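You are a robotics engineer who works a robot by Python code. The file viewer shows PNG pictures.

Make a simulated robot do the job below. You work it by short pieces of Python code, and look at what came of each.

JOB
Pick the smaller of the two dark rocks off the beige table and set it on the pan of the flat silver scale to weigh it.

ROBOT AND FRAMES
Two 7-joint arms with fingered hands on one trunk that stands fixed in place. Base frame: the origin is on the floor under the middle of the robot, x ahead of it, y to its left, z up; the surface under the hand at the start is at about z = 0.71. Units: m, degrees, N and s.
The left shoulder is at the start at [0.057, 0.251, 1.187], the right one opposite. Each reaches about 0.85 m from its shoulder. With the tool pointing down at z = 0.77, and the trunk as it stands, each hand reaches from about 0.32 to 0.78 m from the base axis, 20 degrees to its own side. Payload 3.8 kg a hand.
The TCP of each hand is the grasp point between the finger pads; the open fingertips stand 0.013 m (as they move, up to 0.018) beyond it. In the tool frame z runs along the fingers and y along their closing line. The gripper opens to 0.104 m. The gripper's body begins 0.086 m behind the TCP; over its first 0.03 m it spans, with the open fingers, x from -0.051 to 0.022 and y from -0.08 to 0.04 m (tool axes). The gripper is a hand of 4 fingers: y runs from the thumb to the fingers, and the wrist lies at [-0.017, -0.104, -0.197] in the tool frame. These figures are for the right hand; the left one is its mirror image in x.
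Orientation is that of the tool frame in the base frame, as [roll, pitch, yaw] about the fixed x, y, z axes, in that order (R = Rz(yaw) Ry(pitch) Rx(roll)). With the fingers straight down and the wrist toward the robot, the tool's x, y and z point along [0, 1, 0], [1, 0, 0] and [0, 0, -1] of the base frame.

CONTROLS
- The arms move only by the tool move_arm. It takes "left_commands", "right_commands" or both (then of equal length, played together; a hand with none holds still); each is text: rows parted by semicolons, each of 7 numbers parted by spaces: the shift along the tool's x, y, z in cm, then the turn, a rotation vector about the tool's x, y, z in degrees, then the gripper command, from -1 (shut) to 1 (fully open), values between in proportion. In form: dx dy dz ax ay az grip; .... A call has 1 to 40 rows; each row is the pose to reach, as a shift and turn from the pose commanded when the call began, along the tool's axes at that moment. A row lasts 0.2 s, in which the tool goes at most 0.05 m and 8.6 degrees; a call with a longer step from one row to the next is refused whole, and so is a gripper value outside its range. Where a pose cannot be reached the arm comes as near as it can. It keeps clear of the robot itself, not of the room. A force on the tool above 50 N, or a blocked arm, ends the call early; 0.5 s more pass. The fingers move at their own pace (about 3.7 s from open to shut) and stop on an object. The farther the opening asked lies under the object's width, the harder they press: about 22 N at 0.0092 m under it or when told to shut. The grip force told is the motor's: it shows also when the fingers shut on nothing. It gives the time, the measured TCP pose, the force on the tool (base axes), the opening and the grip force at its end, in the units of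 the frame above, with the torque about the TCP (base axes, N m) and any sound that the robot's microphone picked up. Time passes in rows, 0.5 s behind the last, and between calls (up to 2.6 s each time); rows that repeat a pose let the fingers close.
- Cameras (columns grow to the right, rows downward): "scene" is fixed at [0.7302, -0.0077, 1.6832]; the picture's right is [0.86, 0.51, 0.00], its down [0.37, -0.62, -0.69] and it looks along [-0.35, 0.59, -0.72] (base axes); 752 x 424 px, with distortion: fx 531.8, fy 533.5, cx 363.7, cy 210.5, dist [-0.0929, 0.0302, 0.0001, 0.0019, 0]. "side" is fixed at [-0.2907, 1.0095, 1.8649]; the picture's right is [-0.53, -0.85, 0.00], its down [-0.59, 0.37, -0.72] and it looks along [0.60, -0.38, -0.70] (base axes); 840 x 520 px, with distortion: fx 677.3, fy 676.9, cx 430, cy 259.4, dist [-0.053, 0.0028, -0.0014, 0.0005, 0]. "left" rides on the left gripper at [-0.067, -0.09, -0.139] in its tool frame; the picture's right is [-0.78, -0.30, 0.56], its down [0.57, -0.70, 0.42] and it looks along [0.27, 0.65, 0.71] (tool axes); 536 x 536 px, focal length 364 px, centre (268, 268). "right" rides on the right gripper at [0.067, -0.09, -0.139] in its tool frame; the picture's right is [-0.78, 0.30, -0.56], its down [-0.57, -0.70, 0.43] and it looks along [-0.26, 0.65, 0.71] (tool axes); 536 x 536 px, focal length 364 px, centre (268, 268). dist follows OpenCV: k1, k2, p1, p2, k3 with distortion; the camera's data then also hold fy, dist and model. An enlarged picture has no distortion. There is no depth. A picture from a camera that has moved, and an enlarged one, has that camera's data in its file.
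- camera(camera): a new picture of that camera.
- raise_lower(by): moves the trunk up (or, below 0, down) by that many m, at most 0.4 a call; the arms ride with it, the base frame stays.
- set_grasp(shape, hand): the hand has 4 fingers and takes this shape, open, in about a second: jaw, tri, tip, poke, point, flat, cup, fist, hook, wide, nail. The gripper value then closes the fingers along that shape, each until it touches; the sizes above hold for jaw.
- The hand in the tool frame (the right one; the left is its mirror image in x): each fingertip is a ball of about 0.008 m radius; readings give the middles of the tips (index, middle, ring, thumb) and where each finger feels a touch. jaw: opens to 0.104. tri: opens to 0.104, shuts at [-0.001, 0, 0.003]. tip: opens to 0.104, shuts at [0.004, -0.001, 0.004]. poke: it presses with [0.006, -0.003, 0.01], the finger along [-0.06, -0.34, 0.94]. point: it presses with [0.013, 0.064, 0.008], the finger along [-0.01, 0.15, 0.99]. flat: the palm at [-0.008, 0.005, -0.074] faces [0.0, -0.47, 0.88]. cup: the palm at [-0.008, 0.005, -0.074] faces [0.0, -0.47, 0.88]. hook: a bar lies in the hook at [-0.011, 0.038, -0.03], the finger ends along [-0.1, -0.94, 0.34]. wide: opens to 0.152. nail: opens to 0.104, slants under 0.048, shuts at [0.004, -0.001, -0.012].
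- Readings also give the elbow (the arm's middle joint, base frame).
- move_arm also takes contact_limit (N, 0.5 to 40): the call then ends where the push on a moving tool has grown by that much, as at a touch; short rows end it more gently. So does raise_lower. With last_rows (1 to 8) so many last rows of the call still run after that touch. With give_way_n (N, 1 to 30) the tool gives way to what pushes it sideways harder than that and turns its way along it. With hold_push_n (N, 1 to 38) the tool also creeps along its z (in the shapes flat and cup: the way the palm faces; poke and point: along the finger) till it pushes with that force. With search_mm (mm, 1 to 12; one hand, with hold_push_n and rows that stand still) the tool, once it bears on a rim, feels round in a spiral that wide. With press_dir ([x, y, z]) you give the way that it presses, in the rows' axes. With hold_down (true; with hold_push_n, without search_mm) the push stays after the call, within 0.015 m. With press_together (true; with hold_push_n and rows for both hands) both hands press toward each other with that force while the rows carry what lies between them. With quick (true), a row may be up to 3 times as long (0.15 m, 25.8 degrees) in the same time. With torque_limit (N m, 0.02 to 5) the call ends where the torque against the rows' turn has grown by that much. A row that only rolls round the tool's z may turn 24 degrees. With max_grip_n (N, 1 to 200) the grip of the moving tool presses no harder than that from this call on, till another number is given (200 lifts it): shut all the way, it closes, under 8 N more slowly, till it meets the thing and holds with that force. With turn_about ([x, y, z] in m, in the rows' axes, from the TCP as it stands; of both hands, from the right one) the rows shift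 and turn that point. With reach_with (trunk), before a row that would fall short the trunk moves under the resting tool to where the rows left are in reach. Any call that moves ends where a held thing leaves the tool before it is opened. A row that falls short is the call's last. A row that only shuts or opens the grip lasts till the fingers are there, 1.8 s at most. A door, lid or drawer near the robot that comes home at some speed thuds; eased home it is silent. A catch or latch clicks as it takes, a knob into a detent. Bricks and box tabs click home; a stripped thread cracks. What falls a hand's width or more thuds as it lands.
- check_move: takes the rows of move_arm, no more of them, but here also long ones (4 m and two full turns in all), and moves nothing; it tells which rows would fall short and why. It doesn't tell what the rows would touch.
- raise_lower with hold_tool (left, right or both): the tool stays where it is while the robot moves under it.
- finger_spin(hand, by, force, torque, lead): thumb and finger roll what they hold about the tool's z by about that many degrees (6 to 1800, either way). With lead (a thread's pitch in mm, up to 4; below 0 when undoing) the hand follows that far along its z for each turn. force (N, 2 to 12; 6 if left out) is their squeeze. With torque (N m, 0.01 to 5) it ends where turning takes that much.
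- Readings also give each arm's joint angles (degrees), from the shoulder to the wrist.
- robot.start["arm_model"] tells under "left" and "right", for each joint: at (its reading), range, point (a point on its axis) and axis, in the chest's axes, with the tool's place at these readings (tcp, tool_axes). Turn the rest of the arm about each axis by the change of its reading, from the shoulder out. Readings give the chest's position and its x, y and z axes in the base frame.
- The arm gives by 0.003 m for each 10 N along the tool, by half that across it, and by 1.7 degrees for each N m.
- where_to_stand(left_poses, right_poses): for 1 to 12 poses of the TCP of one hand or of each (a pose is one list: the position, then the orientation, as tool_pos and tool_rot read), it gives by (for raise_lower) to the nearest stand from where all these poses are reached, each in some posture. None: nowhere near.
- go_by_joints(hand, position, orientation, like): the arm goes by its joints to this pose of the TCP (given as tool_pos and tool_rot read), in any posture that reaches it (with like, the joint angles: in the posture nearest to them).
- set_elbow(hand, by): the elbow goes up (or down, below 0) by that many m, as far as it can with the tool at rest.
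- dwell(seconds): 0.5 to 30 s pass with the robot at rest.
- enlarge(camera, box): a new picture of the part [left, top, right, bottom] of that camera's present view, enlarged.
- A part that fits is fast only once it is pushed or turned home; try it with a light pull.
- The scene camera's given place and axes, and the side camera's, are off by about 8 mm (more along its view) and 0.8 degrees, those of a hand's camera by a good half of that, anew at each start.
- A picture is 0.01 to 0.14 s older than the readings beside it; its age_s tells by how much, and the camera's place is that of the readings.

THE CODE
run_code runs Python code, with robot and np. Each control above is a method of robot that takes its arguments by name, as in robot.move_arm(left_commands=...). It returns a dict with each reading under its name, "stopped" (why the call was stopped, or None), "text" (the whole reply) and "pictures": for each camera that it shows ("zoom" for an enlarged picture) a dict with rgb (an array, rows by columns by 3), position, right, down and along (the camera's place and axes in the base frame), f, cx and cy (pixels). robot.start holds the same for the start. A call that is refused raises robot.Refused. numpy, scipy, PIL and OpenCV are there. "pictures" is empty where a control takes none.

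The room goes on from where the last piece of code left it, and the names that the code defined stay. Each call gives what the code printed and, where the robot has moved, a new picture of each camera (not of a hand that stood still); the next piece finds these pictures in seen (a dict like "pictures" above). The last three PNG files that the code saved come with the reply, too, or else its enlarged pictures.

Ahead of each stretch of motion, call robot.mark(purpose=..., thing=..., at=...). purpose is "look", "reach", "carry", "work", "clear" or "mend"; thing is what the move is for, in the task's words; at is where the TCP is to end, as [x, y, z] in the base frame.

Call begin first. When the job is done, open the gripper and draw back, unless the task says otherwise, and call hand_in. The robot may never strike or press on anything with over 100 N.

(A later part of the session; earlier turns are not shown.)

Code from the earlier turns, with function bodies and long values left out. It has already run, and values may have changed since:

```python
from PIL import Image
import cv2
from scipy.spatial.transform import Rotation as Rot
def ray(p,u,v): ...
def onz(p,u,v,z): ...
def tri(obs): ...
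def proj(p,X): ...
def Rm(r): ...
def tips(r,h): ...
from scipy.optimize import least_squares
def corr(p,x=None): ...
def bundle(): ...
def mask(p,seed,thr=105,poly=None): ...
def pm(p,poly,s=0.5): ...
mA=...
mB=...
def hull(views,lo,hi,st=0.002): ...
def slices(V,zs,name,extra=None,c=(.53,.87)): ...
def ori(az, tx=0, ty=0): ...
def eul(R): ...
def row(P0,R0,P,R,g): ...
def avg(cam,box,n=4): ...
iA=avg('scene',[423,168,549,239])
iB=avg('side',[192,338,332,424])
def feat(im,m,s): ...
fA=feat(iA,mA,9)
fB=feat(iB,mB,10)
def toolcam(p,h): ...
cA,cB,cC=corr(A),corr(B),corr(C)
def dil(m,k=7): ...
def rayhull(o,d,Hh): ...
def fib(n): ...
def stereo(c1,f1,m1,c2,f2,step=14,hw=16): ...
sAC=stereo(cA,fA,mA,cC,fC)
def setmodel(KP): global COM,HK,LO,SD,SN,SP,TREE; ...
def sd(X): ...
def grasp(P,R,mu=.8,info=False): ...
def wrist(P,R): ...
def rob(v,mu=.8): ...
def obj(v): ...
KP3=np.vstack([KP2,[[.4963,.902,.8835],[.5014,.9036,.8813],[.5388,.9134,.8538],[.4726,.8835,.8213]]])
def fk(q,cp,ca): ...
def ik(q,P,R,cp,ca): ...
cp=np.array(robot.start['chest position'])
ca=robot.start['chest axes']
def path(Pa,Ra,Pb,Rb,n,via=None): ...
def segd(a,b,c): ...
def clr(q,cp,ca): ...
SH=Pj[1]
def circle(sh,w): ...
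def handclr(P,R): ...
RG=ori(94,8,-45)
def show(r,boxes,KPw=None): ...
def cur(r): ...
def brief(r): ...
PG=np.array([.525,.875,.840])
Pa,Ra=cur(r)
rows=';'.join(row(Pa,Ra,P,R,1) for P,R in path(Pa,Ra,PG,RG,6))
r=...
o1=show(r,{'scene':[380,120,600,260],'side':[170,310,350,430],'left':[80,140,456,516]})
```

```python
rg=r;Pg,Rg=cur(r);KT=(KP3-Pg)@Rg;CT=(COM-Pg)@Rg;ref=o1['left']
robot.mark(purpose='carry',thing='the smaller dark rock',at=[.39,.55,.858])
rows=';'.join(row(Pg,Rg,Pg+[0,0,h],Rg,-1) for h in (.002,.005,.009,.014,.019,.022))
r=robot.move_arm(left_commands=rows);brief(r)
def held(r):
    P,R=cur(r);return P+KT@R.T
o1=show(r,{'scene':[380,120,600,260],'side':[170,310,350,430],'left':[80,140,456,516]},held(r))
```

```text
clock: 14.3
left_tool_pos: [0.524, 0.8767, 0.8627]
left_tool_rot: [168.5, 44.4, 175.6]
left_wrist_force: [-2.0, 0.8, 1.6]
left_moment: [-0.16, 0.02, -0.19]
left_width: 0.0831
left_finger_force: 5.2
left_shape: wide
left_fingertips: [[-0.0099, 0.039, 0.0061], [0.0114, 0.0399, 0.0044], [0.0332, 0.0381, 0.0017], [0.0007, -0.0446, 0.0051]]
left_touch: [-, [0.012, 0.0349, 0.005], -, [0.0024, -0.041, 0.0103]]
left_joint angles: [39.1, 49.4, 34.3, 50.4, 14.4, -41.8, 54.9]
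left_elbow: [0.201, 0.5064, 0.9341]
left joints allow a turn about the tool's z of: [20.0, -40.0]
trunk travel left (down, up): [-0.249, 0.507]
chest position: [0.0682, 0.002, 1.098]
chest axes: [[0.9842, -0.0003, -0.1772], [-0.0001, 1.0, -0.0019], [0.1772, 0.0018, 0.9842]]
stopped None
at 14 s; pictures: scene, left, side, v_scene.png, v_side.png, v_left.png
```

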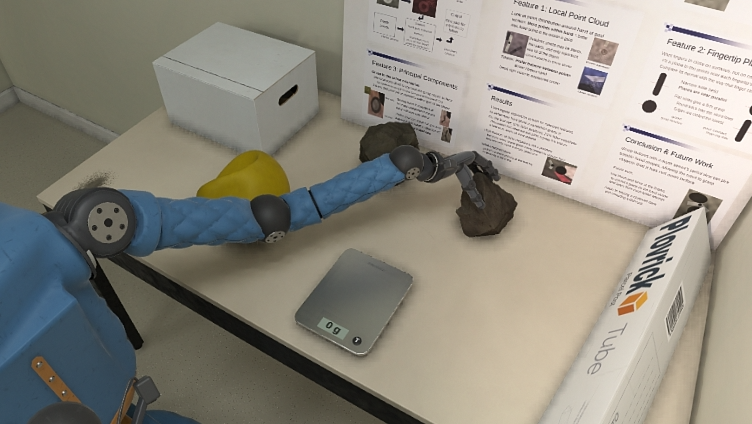

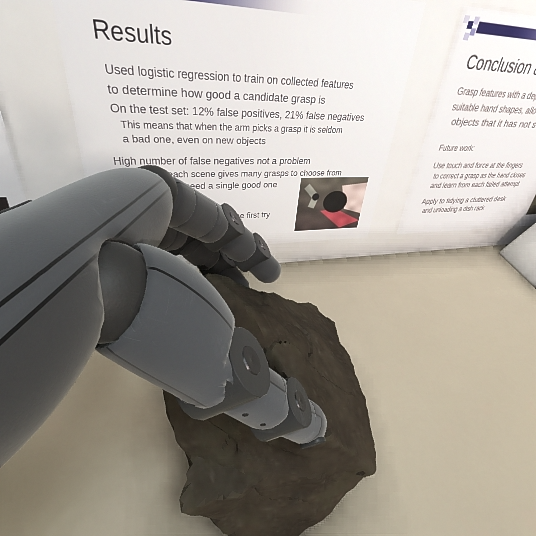

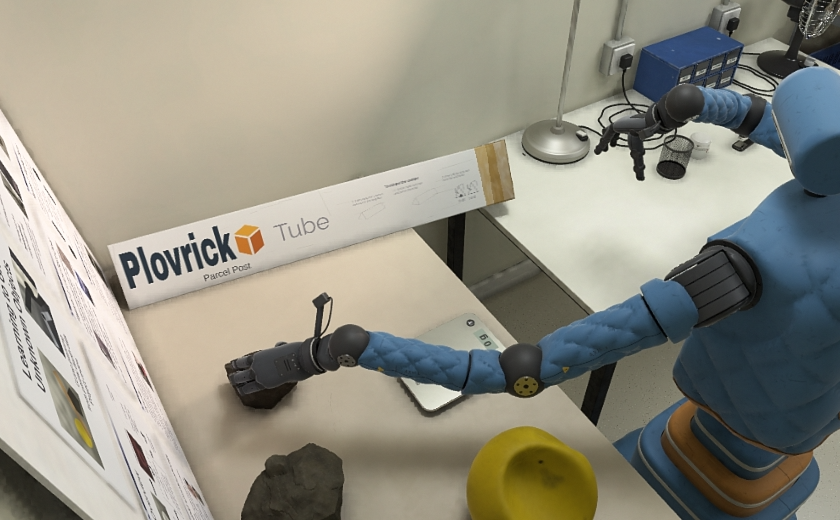

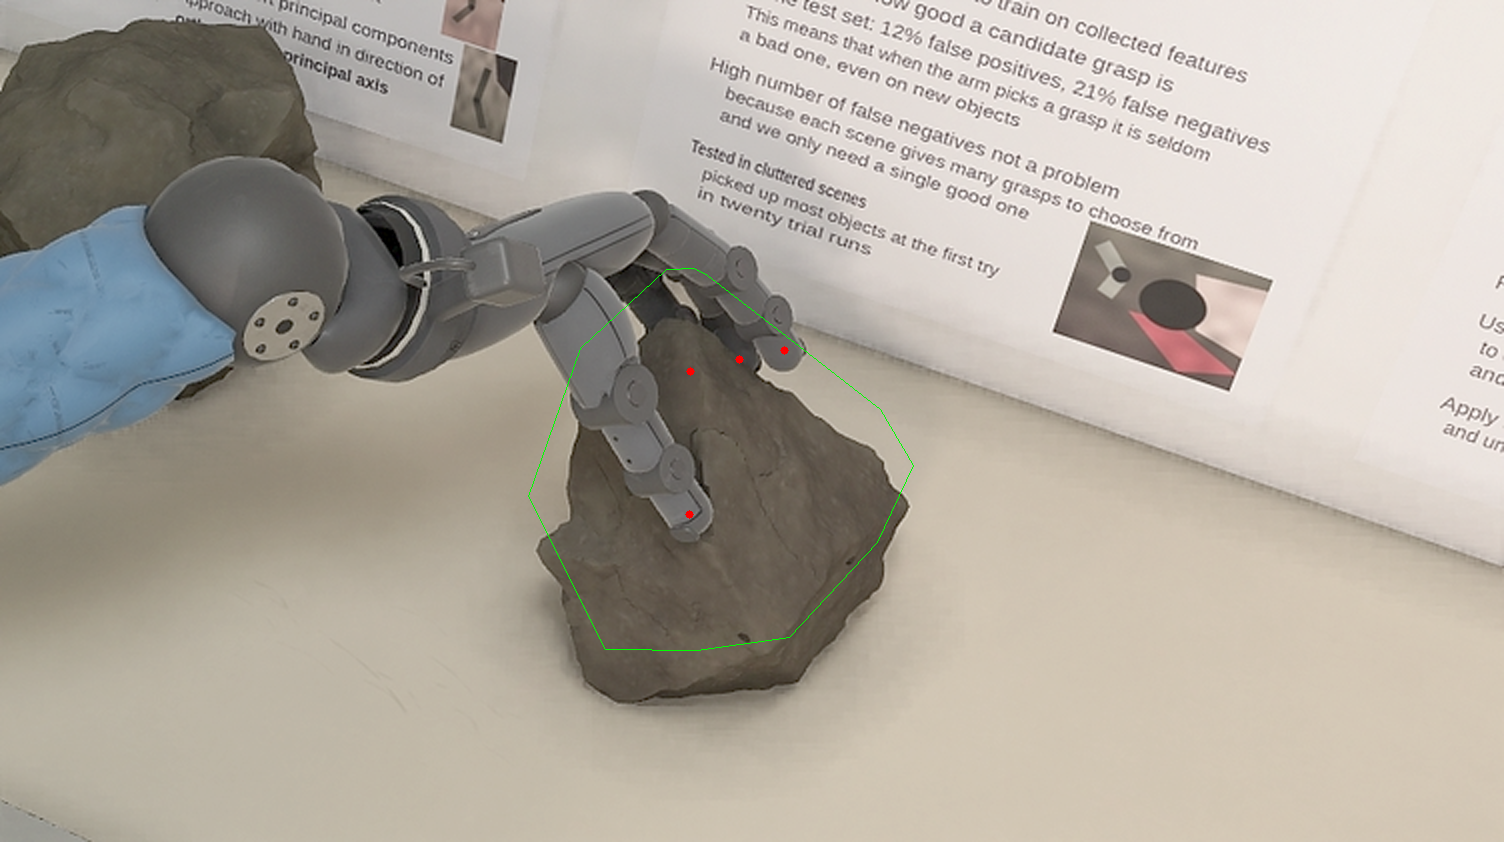

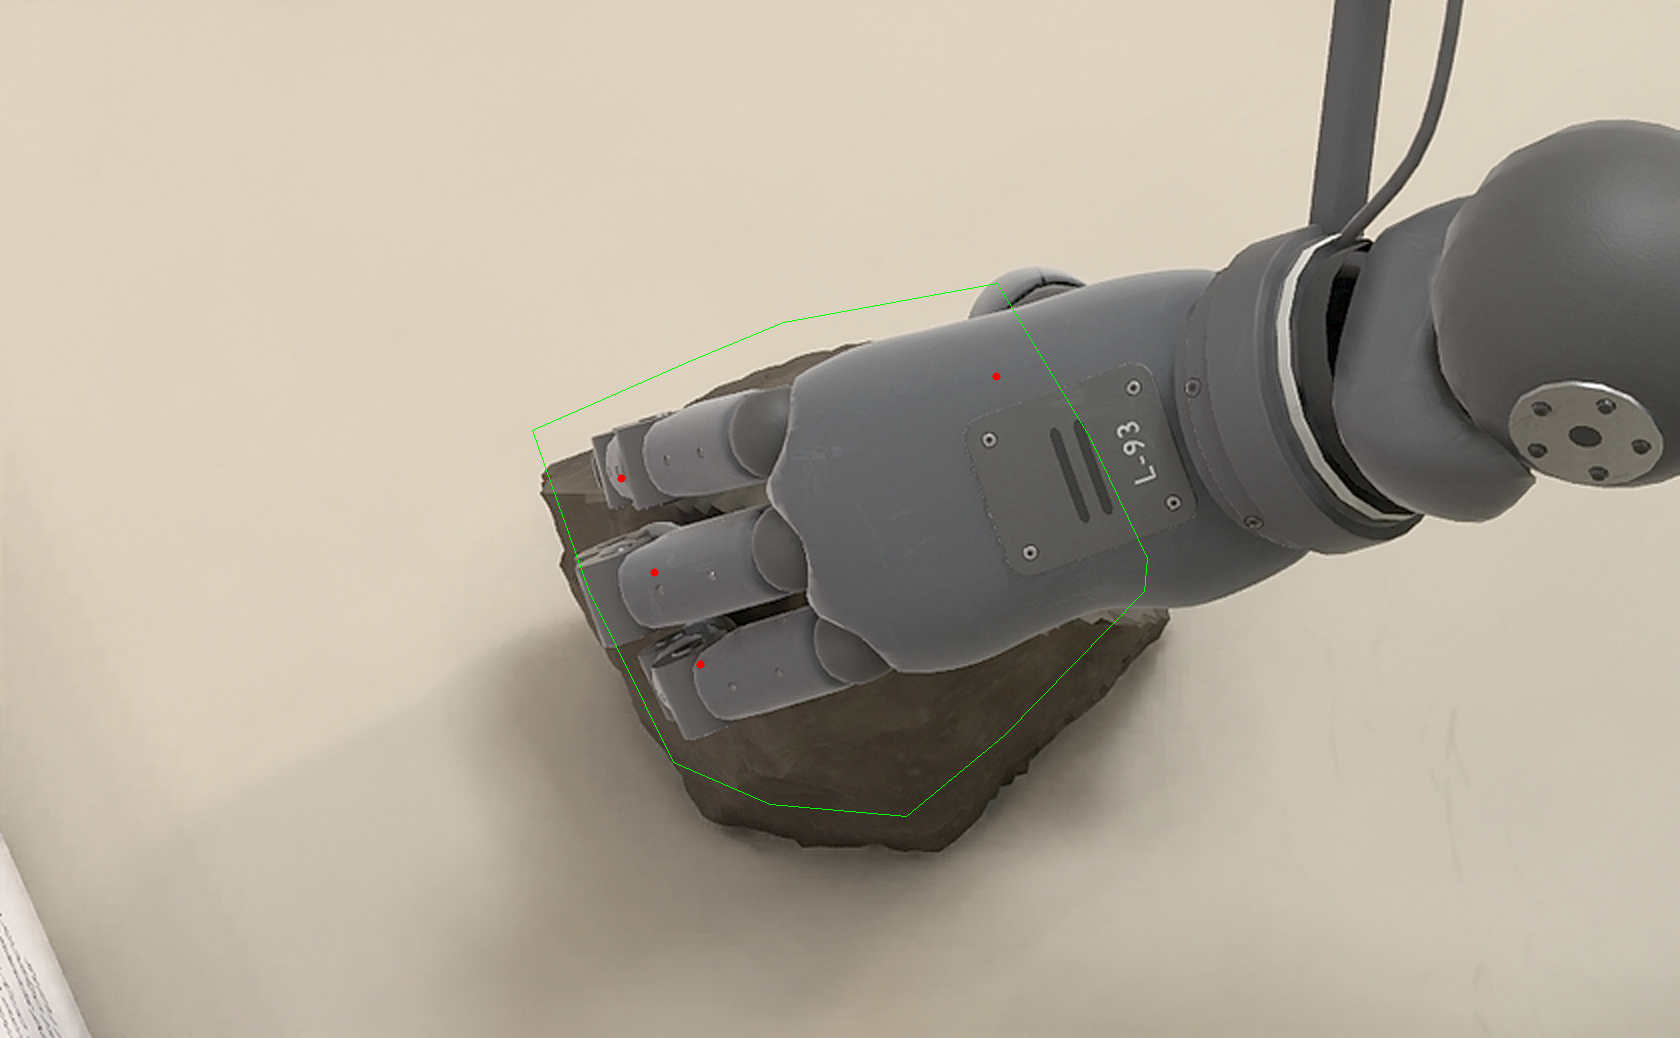

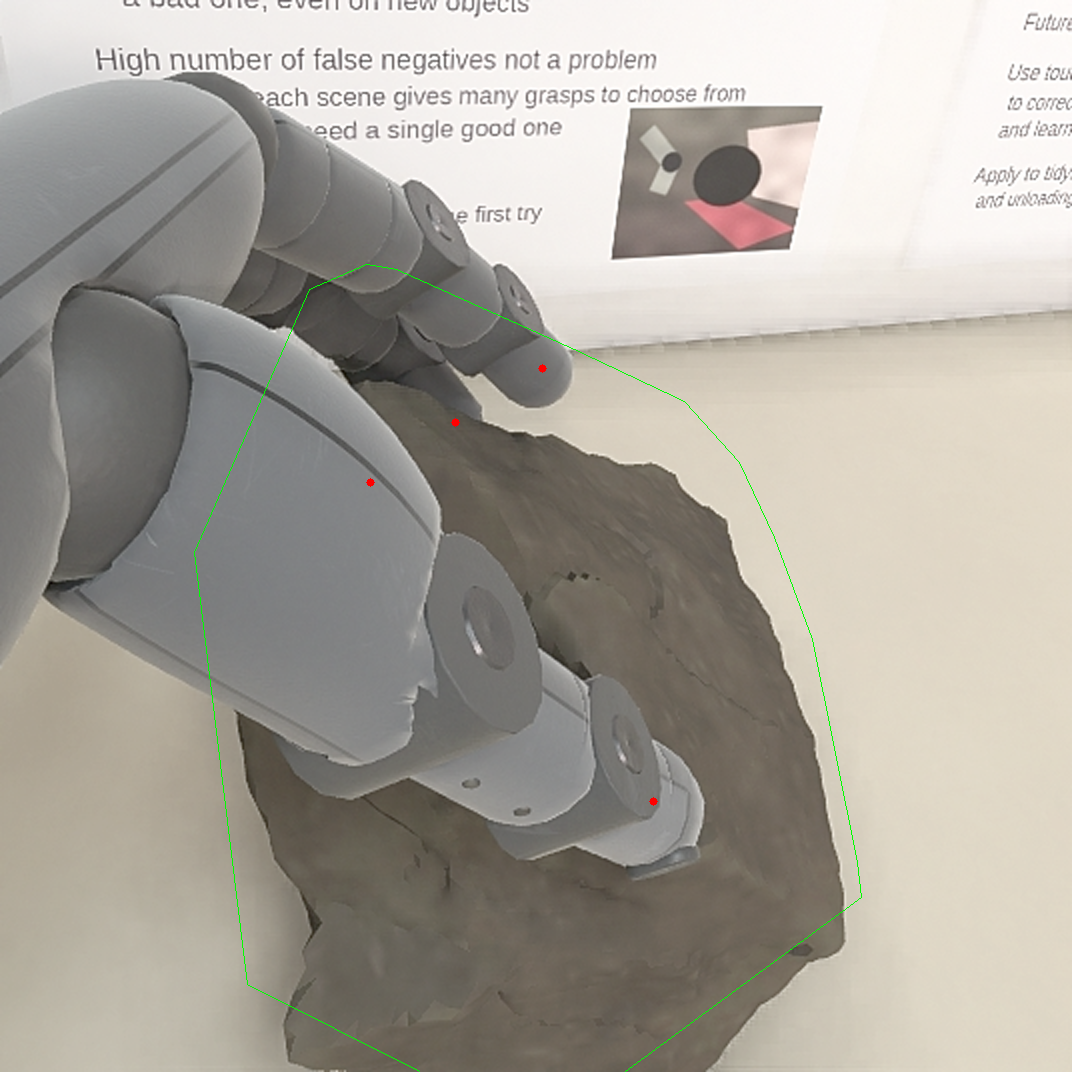

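```python
o1=show(r,{'scene':[423,158,549,249],'side':[192,338,332,424],'left':[80,160,456,536]})
print(robot.check_move(left_commands='0 0 0 0 0 0 -1')['text'])
print(tips(r,'left'))
```

```text
every row is in reach
left fingertips at the last pose, as now bent (base frame): [[0.535, 0.915, 0.869], [0.518, 0.917, 0.856], [0.501, 0.915, 0.842], [0.533, 0.832, 0.851]]
[[0.5328 0.9156 0.8709]
 [0.5164 0.9174 0.8573]
 [0.4991 0.9164 0.8437]
 [0.5299 0.8334 0.8523]]
at 14 s; pictures: scene, side, v_scene.png, v_side.png, v_left.png
```

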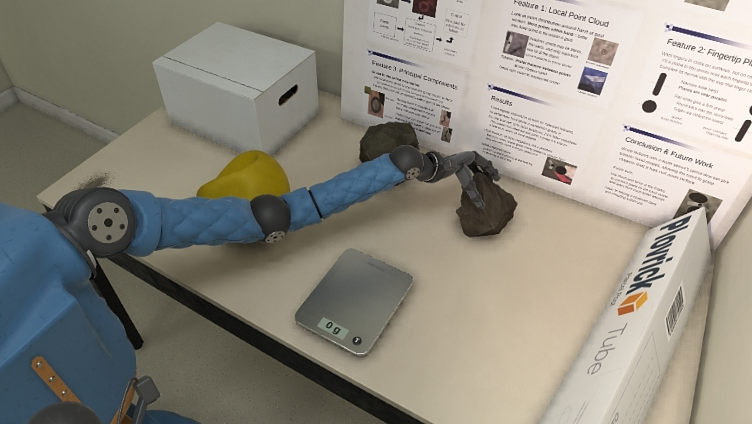

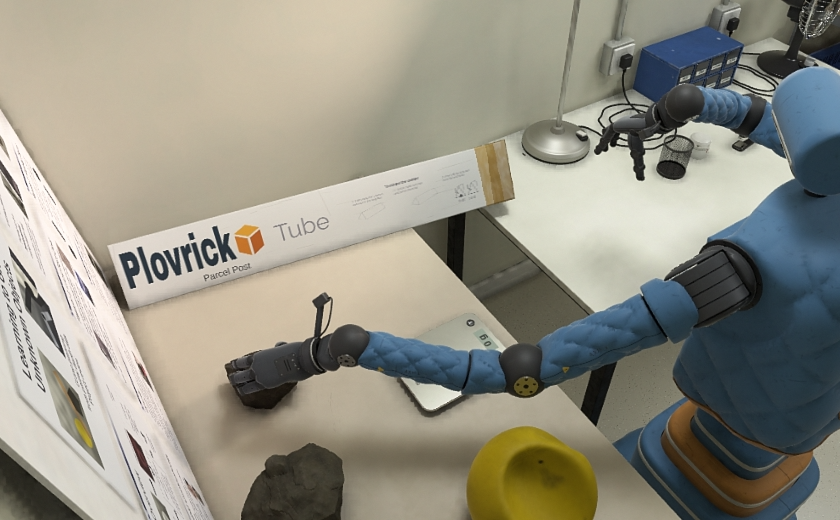

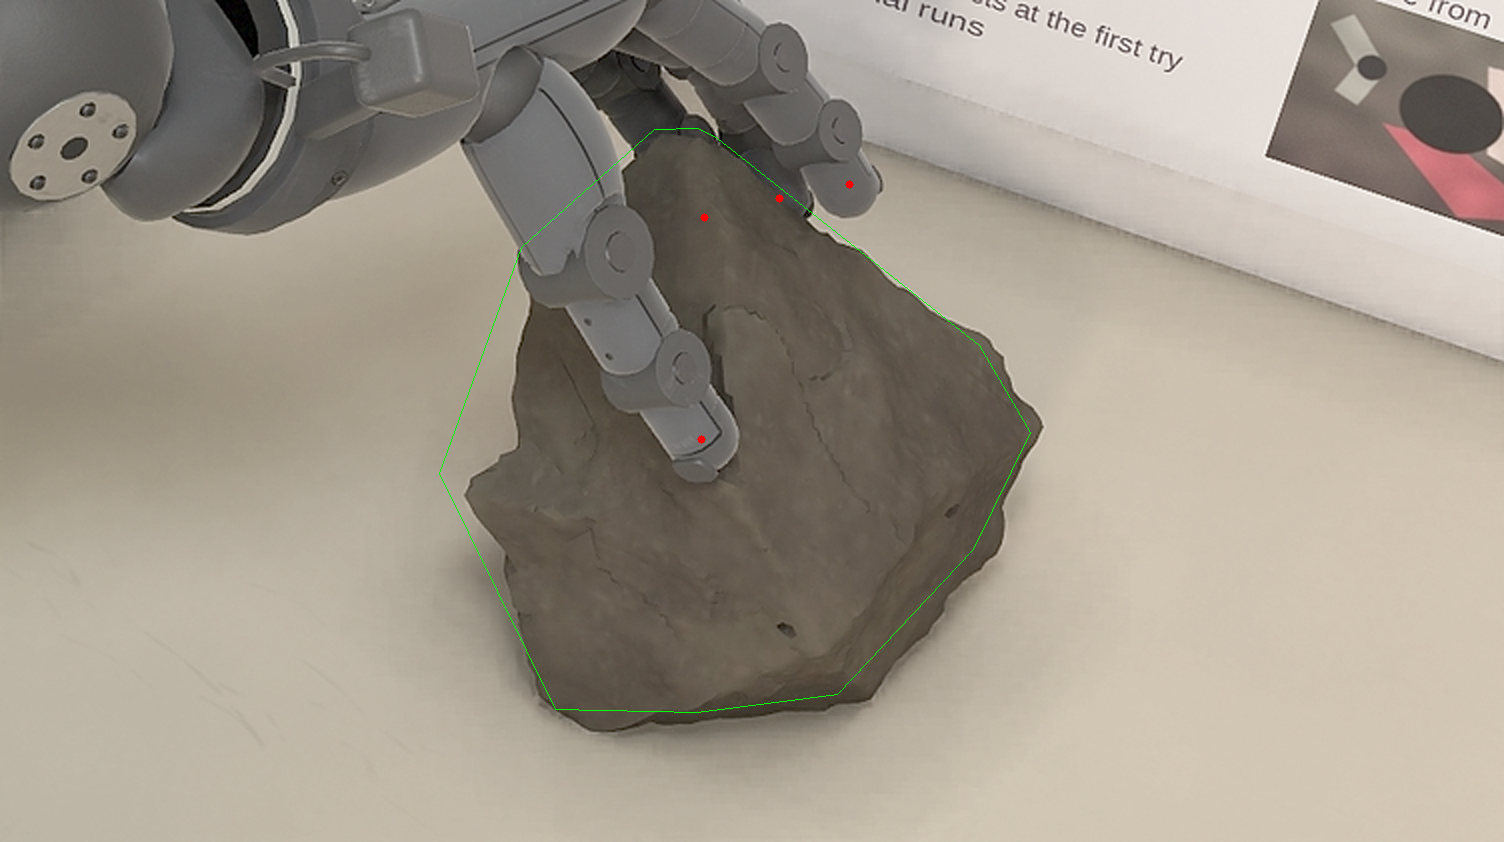

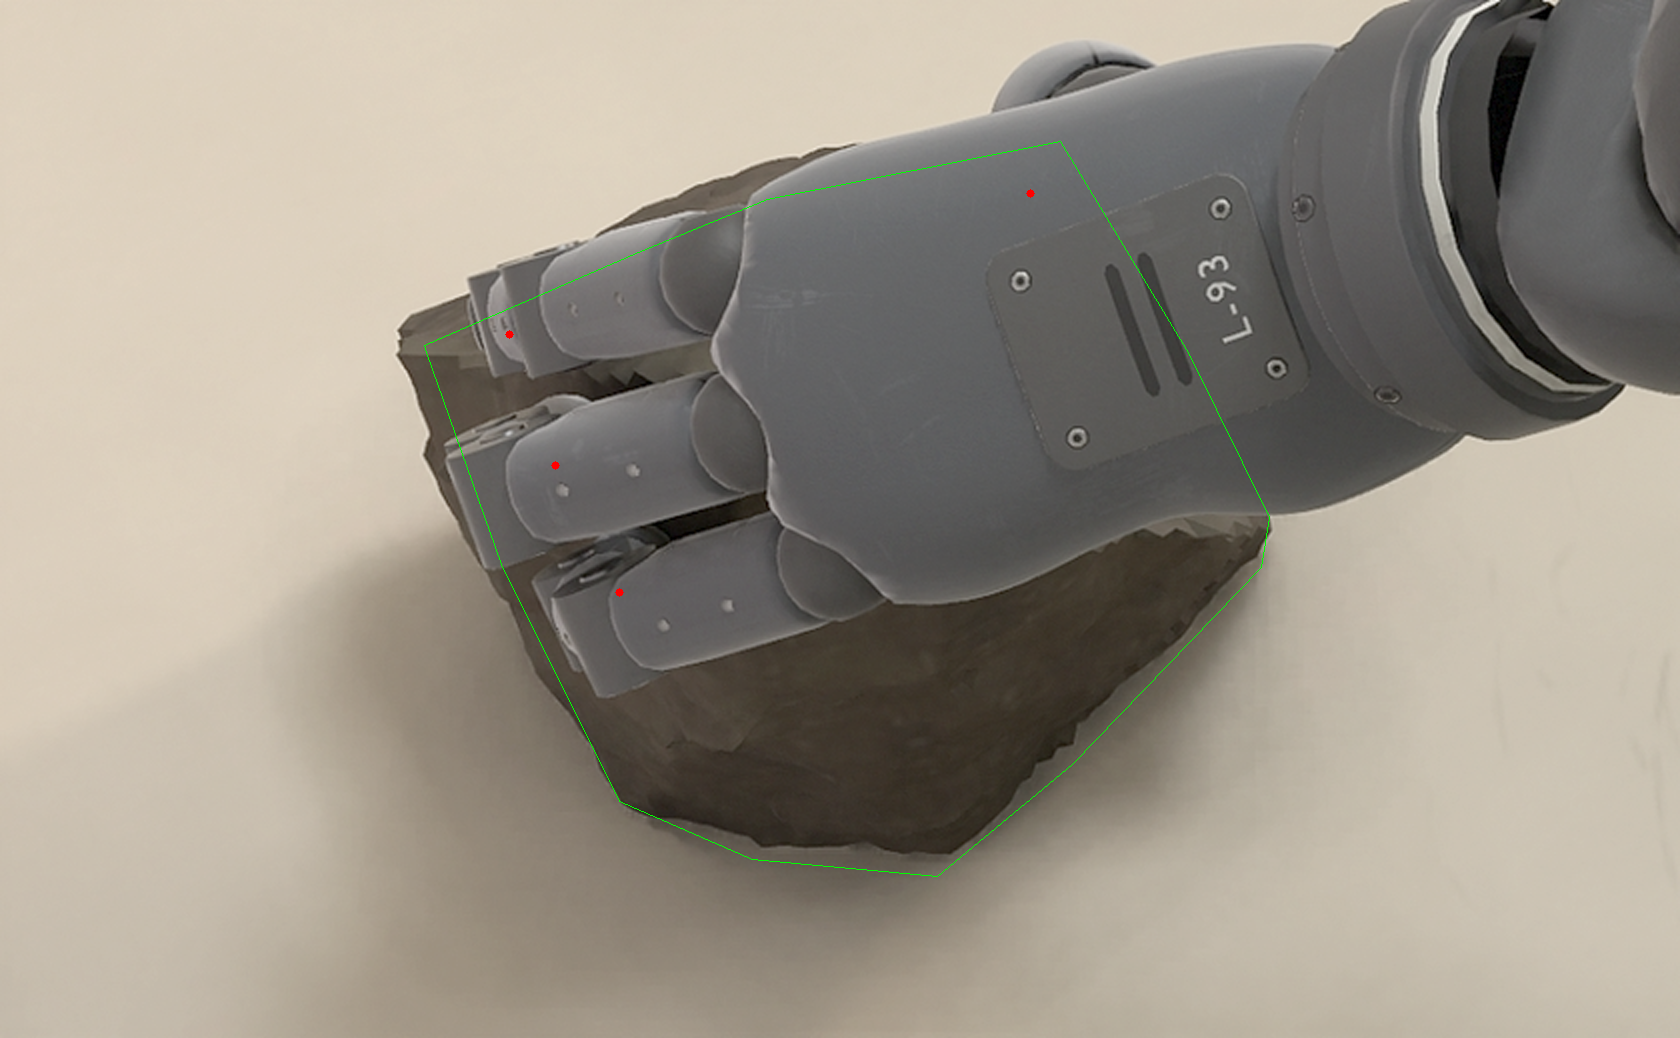

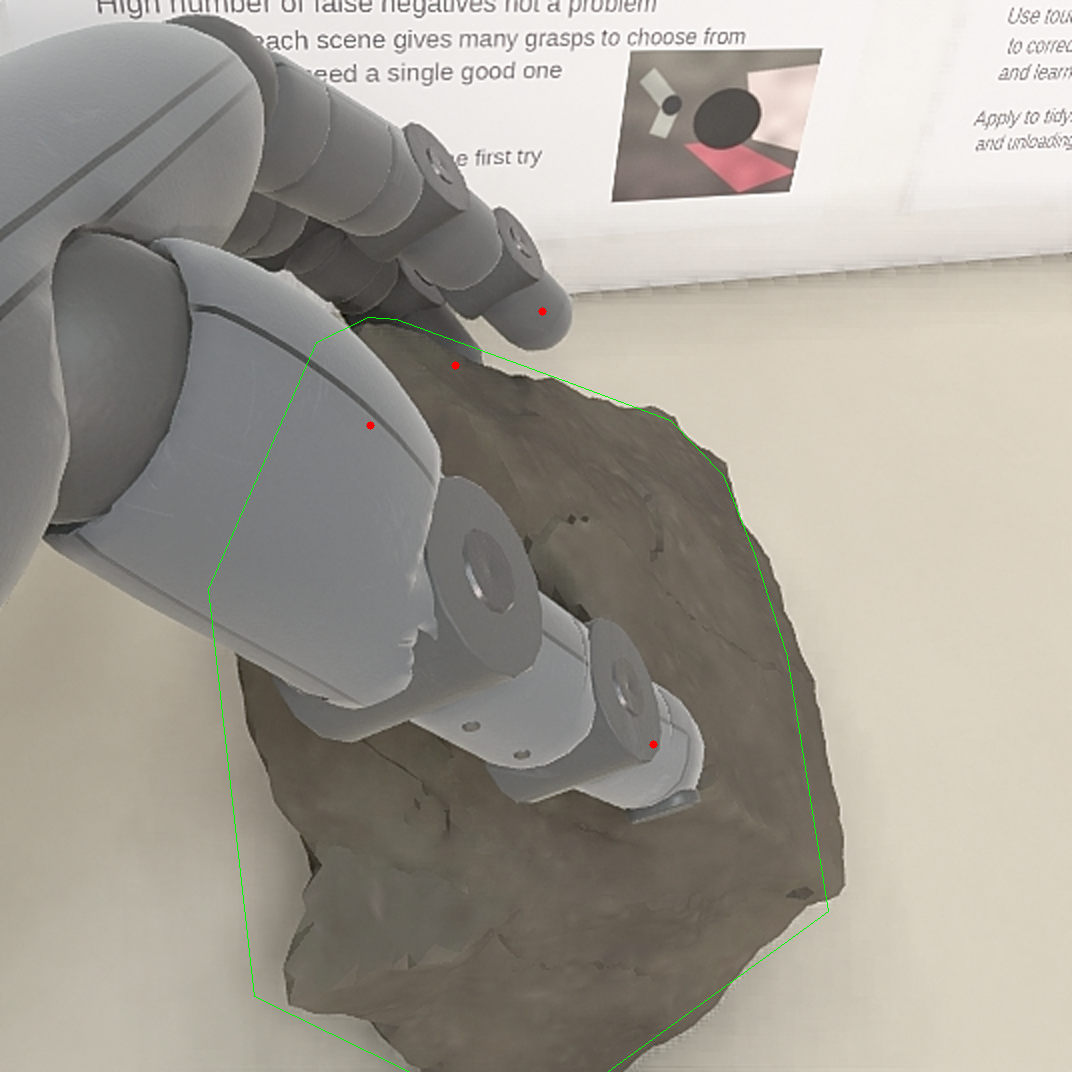

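```python
iA2=avg('scene',[423,168,549,239],8);iB2=avg('side',[192,338,332,424],8)
def feat2(im,s=9):
    g=np.log(im.mean(2)+1);m=((im.mean(2)<100)&(im[...,0]>im[...,2]*1.08)).astype(np.uint8)
    m=cv2.morphologyEx(m,cv2.MORPH_CLOSE,np.ones((9,9)));m=cv2.morphologyEx(m,cv2.MORPH_OPEN,np.ones((9,9)))
    return feat(im,m,s),m
fA2,mA2=feat2(iA2);fB2,mB2=feat2(iB2,10)
def track(f1,m1,f2,m2,pr,step=8,hw=11):
    me=cv2.erode(m1.astype(np.uint8),np.ones((15,15)));m2e=cv2.erode(m2,np.ones((15,15)))
    uv=np.array([(u,v) for v in range(0,f1.shape[0],step) for u in range(0,f1.shape[1],step) if me[v,u]],np.float32)
    g=lambda f:np.clip(128+f*1000,0,255).astype(np.uint8)
    u2=pr(uv).astype(np.float32)
    u2,st,er=cv2.calcOpticalFlowPyrLK(g(f1),g(f2),uv,u2.copy(),winSize=(2*hw+1,)*2,maxLevel=1,flags=cv2.OPTFLOW_USE_INITIAL_FLOW,criteria=(3,50,.001))
    nc=np.array([cv2.matchTemplate(cv2.getRectSubPix(f1,(19,19),tuple(map(float,a))),cv2.getRectSubPix(f2,(19,19),tuple(map(float,b))),cv2.TM_CCOEFF_NORMED)[0,0] for a,b in zip(uv,u2)])
    ok=(st[:,0]>0)&(nc>.8)&(m2e[np.clip(u2[:,1].astype(int),0,f1.shape[0]-1),np.clip(u2[:,0].astype(int),0,f1.shape[1]-1)]>0)
    return uv[ok],u2[ok]
C0=np.array([.526,.872,.765])
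def mv(X,x): return (X-C0)@Rot.from_rotvec(x[3:]).as_matrix().T+C0+x[:3]
def hullpts(c,uv):
    o=[ray(c,*a) for a in uv];return np.array([p+d*rayhull(p,d,HK)[0] for p,d in o])
# first guess from hand-picked points
Ln=corr(o1['left']);An=corr(o1['scene']);Bn=corr(o1['side'])
ob=[(An,786,630,[.555,.8184,.8159]),(An,712,306,[.5137,.8616,.8671]),(An,563,362,[.4821,.8563,.8423]),(An,1042,425,[.590,.922,.808]),(Ln,800,892,[.555,.8184,.8159]),(Bn,950,853,[.4805,.8856,.765])]
x=least_squares(lambda x:np.concatenate([proj(c,mv(np.array(X),np.r_[x[:2],0,0,0,x[2]]))[0]-[u/2,v/2] for c,u,v,X in ob]),np.zeros(3)).x;x0=np.r_[x[:2],0,0,0,x[2]];print(x0)
a1,a2=track(fA,mA,fA2,mA2,lambda uv:proj(cA,mv(hullpts(cA,uv),x0)))
b1,b2=track(fB,mB,fB2,mB2,lambda uv:proj(cB,mv(hullpts(cB,uv),x0)))
print(len(a1),len(b1))
from scipy.interpolate import LinearNDInterpolator
good=sAC[(sAC[:,0]>.75)&(sAC[:,7]<400)&(abs(sd(sAC[:,1:4]))<.008)]
fl=LinearNDInterpolator(a1,a2)(good[:,7:9]);from scipy.spatial import cKDTree
k=~np.isnan(fl[:,0])&(cKDTree(a1).query(good[:,7:9])[0]<6);good=good[k];fl=fl[k];print(len(good))
def rays(c,uv):
    d=np.outer((uv[:,0]-c['cx'])/c['f'],c['right'])+np.outer((uv[:,1]-c['cy'])/c['f'],c['down'])+c['along'];return d/np.linalg.norm(d,axis=1)[:,None]
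def two(c,u1,u2,x):
    R=Rot.from_rotvec(x[3:]).as_matrix();o1_=c['position'];d1=rays(c,u1);o2=(o1_-C0-x[:3])@R+C0;d2=rays(c,u2)@R
    n=np.cross(d1,d2);t=np.sum(np.cross(o2-o1_,d2)*n,1)/np.sum(n*n,1)
    return o1_+d1*t[:,None],n@(o2-o1_)/np.linalg.norm(n,axis=1)
def rs_(x):
    x=np.r_[x[:2],0,0,0,x[2]] if len(x)==3 else x
    return np.r_[(proj(cA,mv(good[:,1:4],x))-fl).ravel(),two(cA,a1,a2,x)[1]/.00037,two(cB,b1,b2,x)[1]/.00032]
for st in (x,x0):
    s=least_squares(rs_,st,loss='soft_l1',f_scale=.3,x_scale=.01);print(s.x,s.cost,np.median(abs(s.fun)))
    if len(st)==3: XM=np.r_[s.x[:2],0,0,0,s.x[2]]
    else: XM6=s.x
def lab(n,im,c,u1,u2,x):
    X,e=two(c,u1,u2,x);im=cv2.resize((255*(im/255)**.5).astype(np.uint8),None,fx=3,fy=3)
    for a,p,ee in zip(u1,X,e):
        if a[0]%16==0 and a[1]%16==0 and abs(ee)<.0003:
            for j,cc in enumerate(((255,0,0),(0,255,0),(0,0,255))): cv2.putText(im,'%d'%(p[j]*1000),(int(a[0]*3-14),int(a[1]*3-8+13*j)),0,.45,cc)
    Image.fromarray(im[:,450:2000]).save('m'+n+'.png');return X[abs(e)<.0003]
XA=lab('A',iA,cA,a1,a2,XM6);XB=lab('B',iB,cB,b1,b2,XM6)
```

```text
[0.0034 0.0007 0.     0.     0.     0.0632]
969 213
120
[ 0.004  -0.0003  0.0735] 154.73113690749958 0.23100676220291783
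[ 0.0039 -0.0004  0.0002  0.0009 -0.0002  0.074 ] 149.38520364255524 0.2084089711818993
at 14 s; pictures: mA.png, mB.png
```

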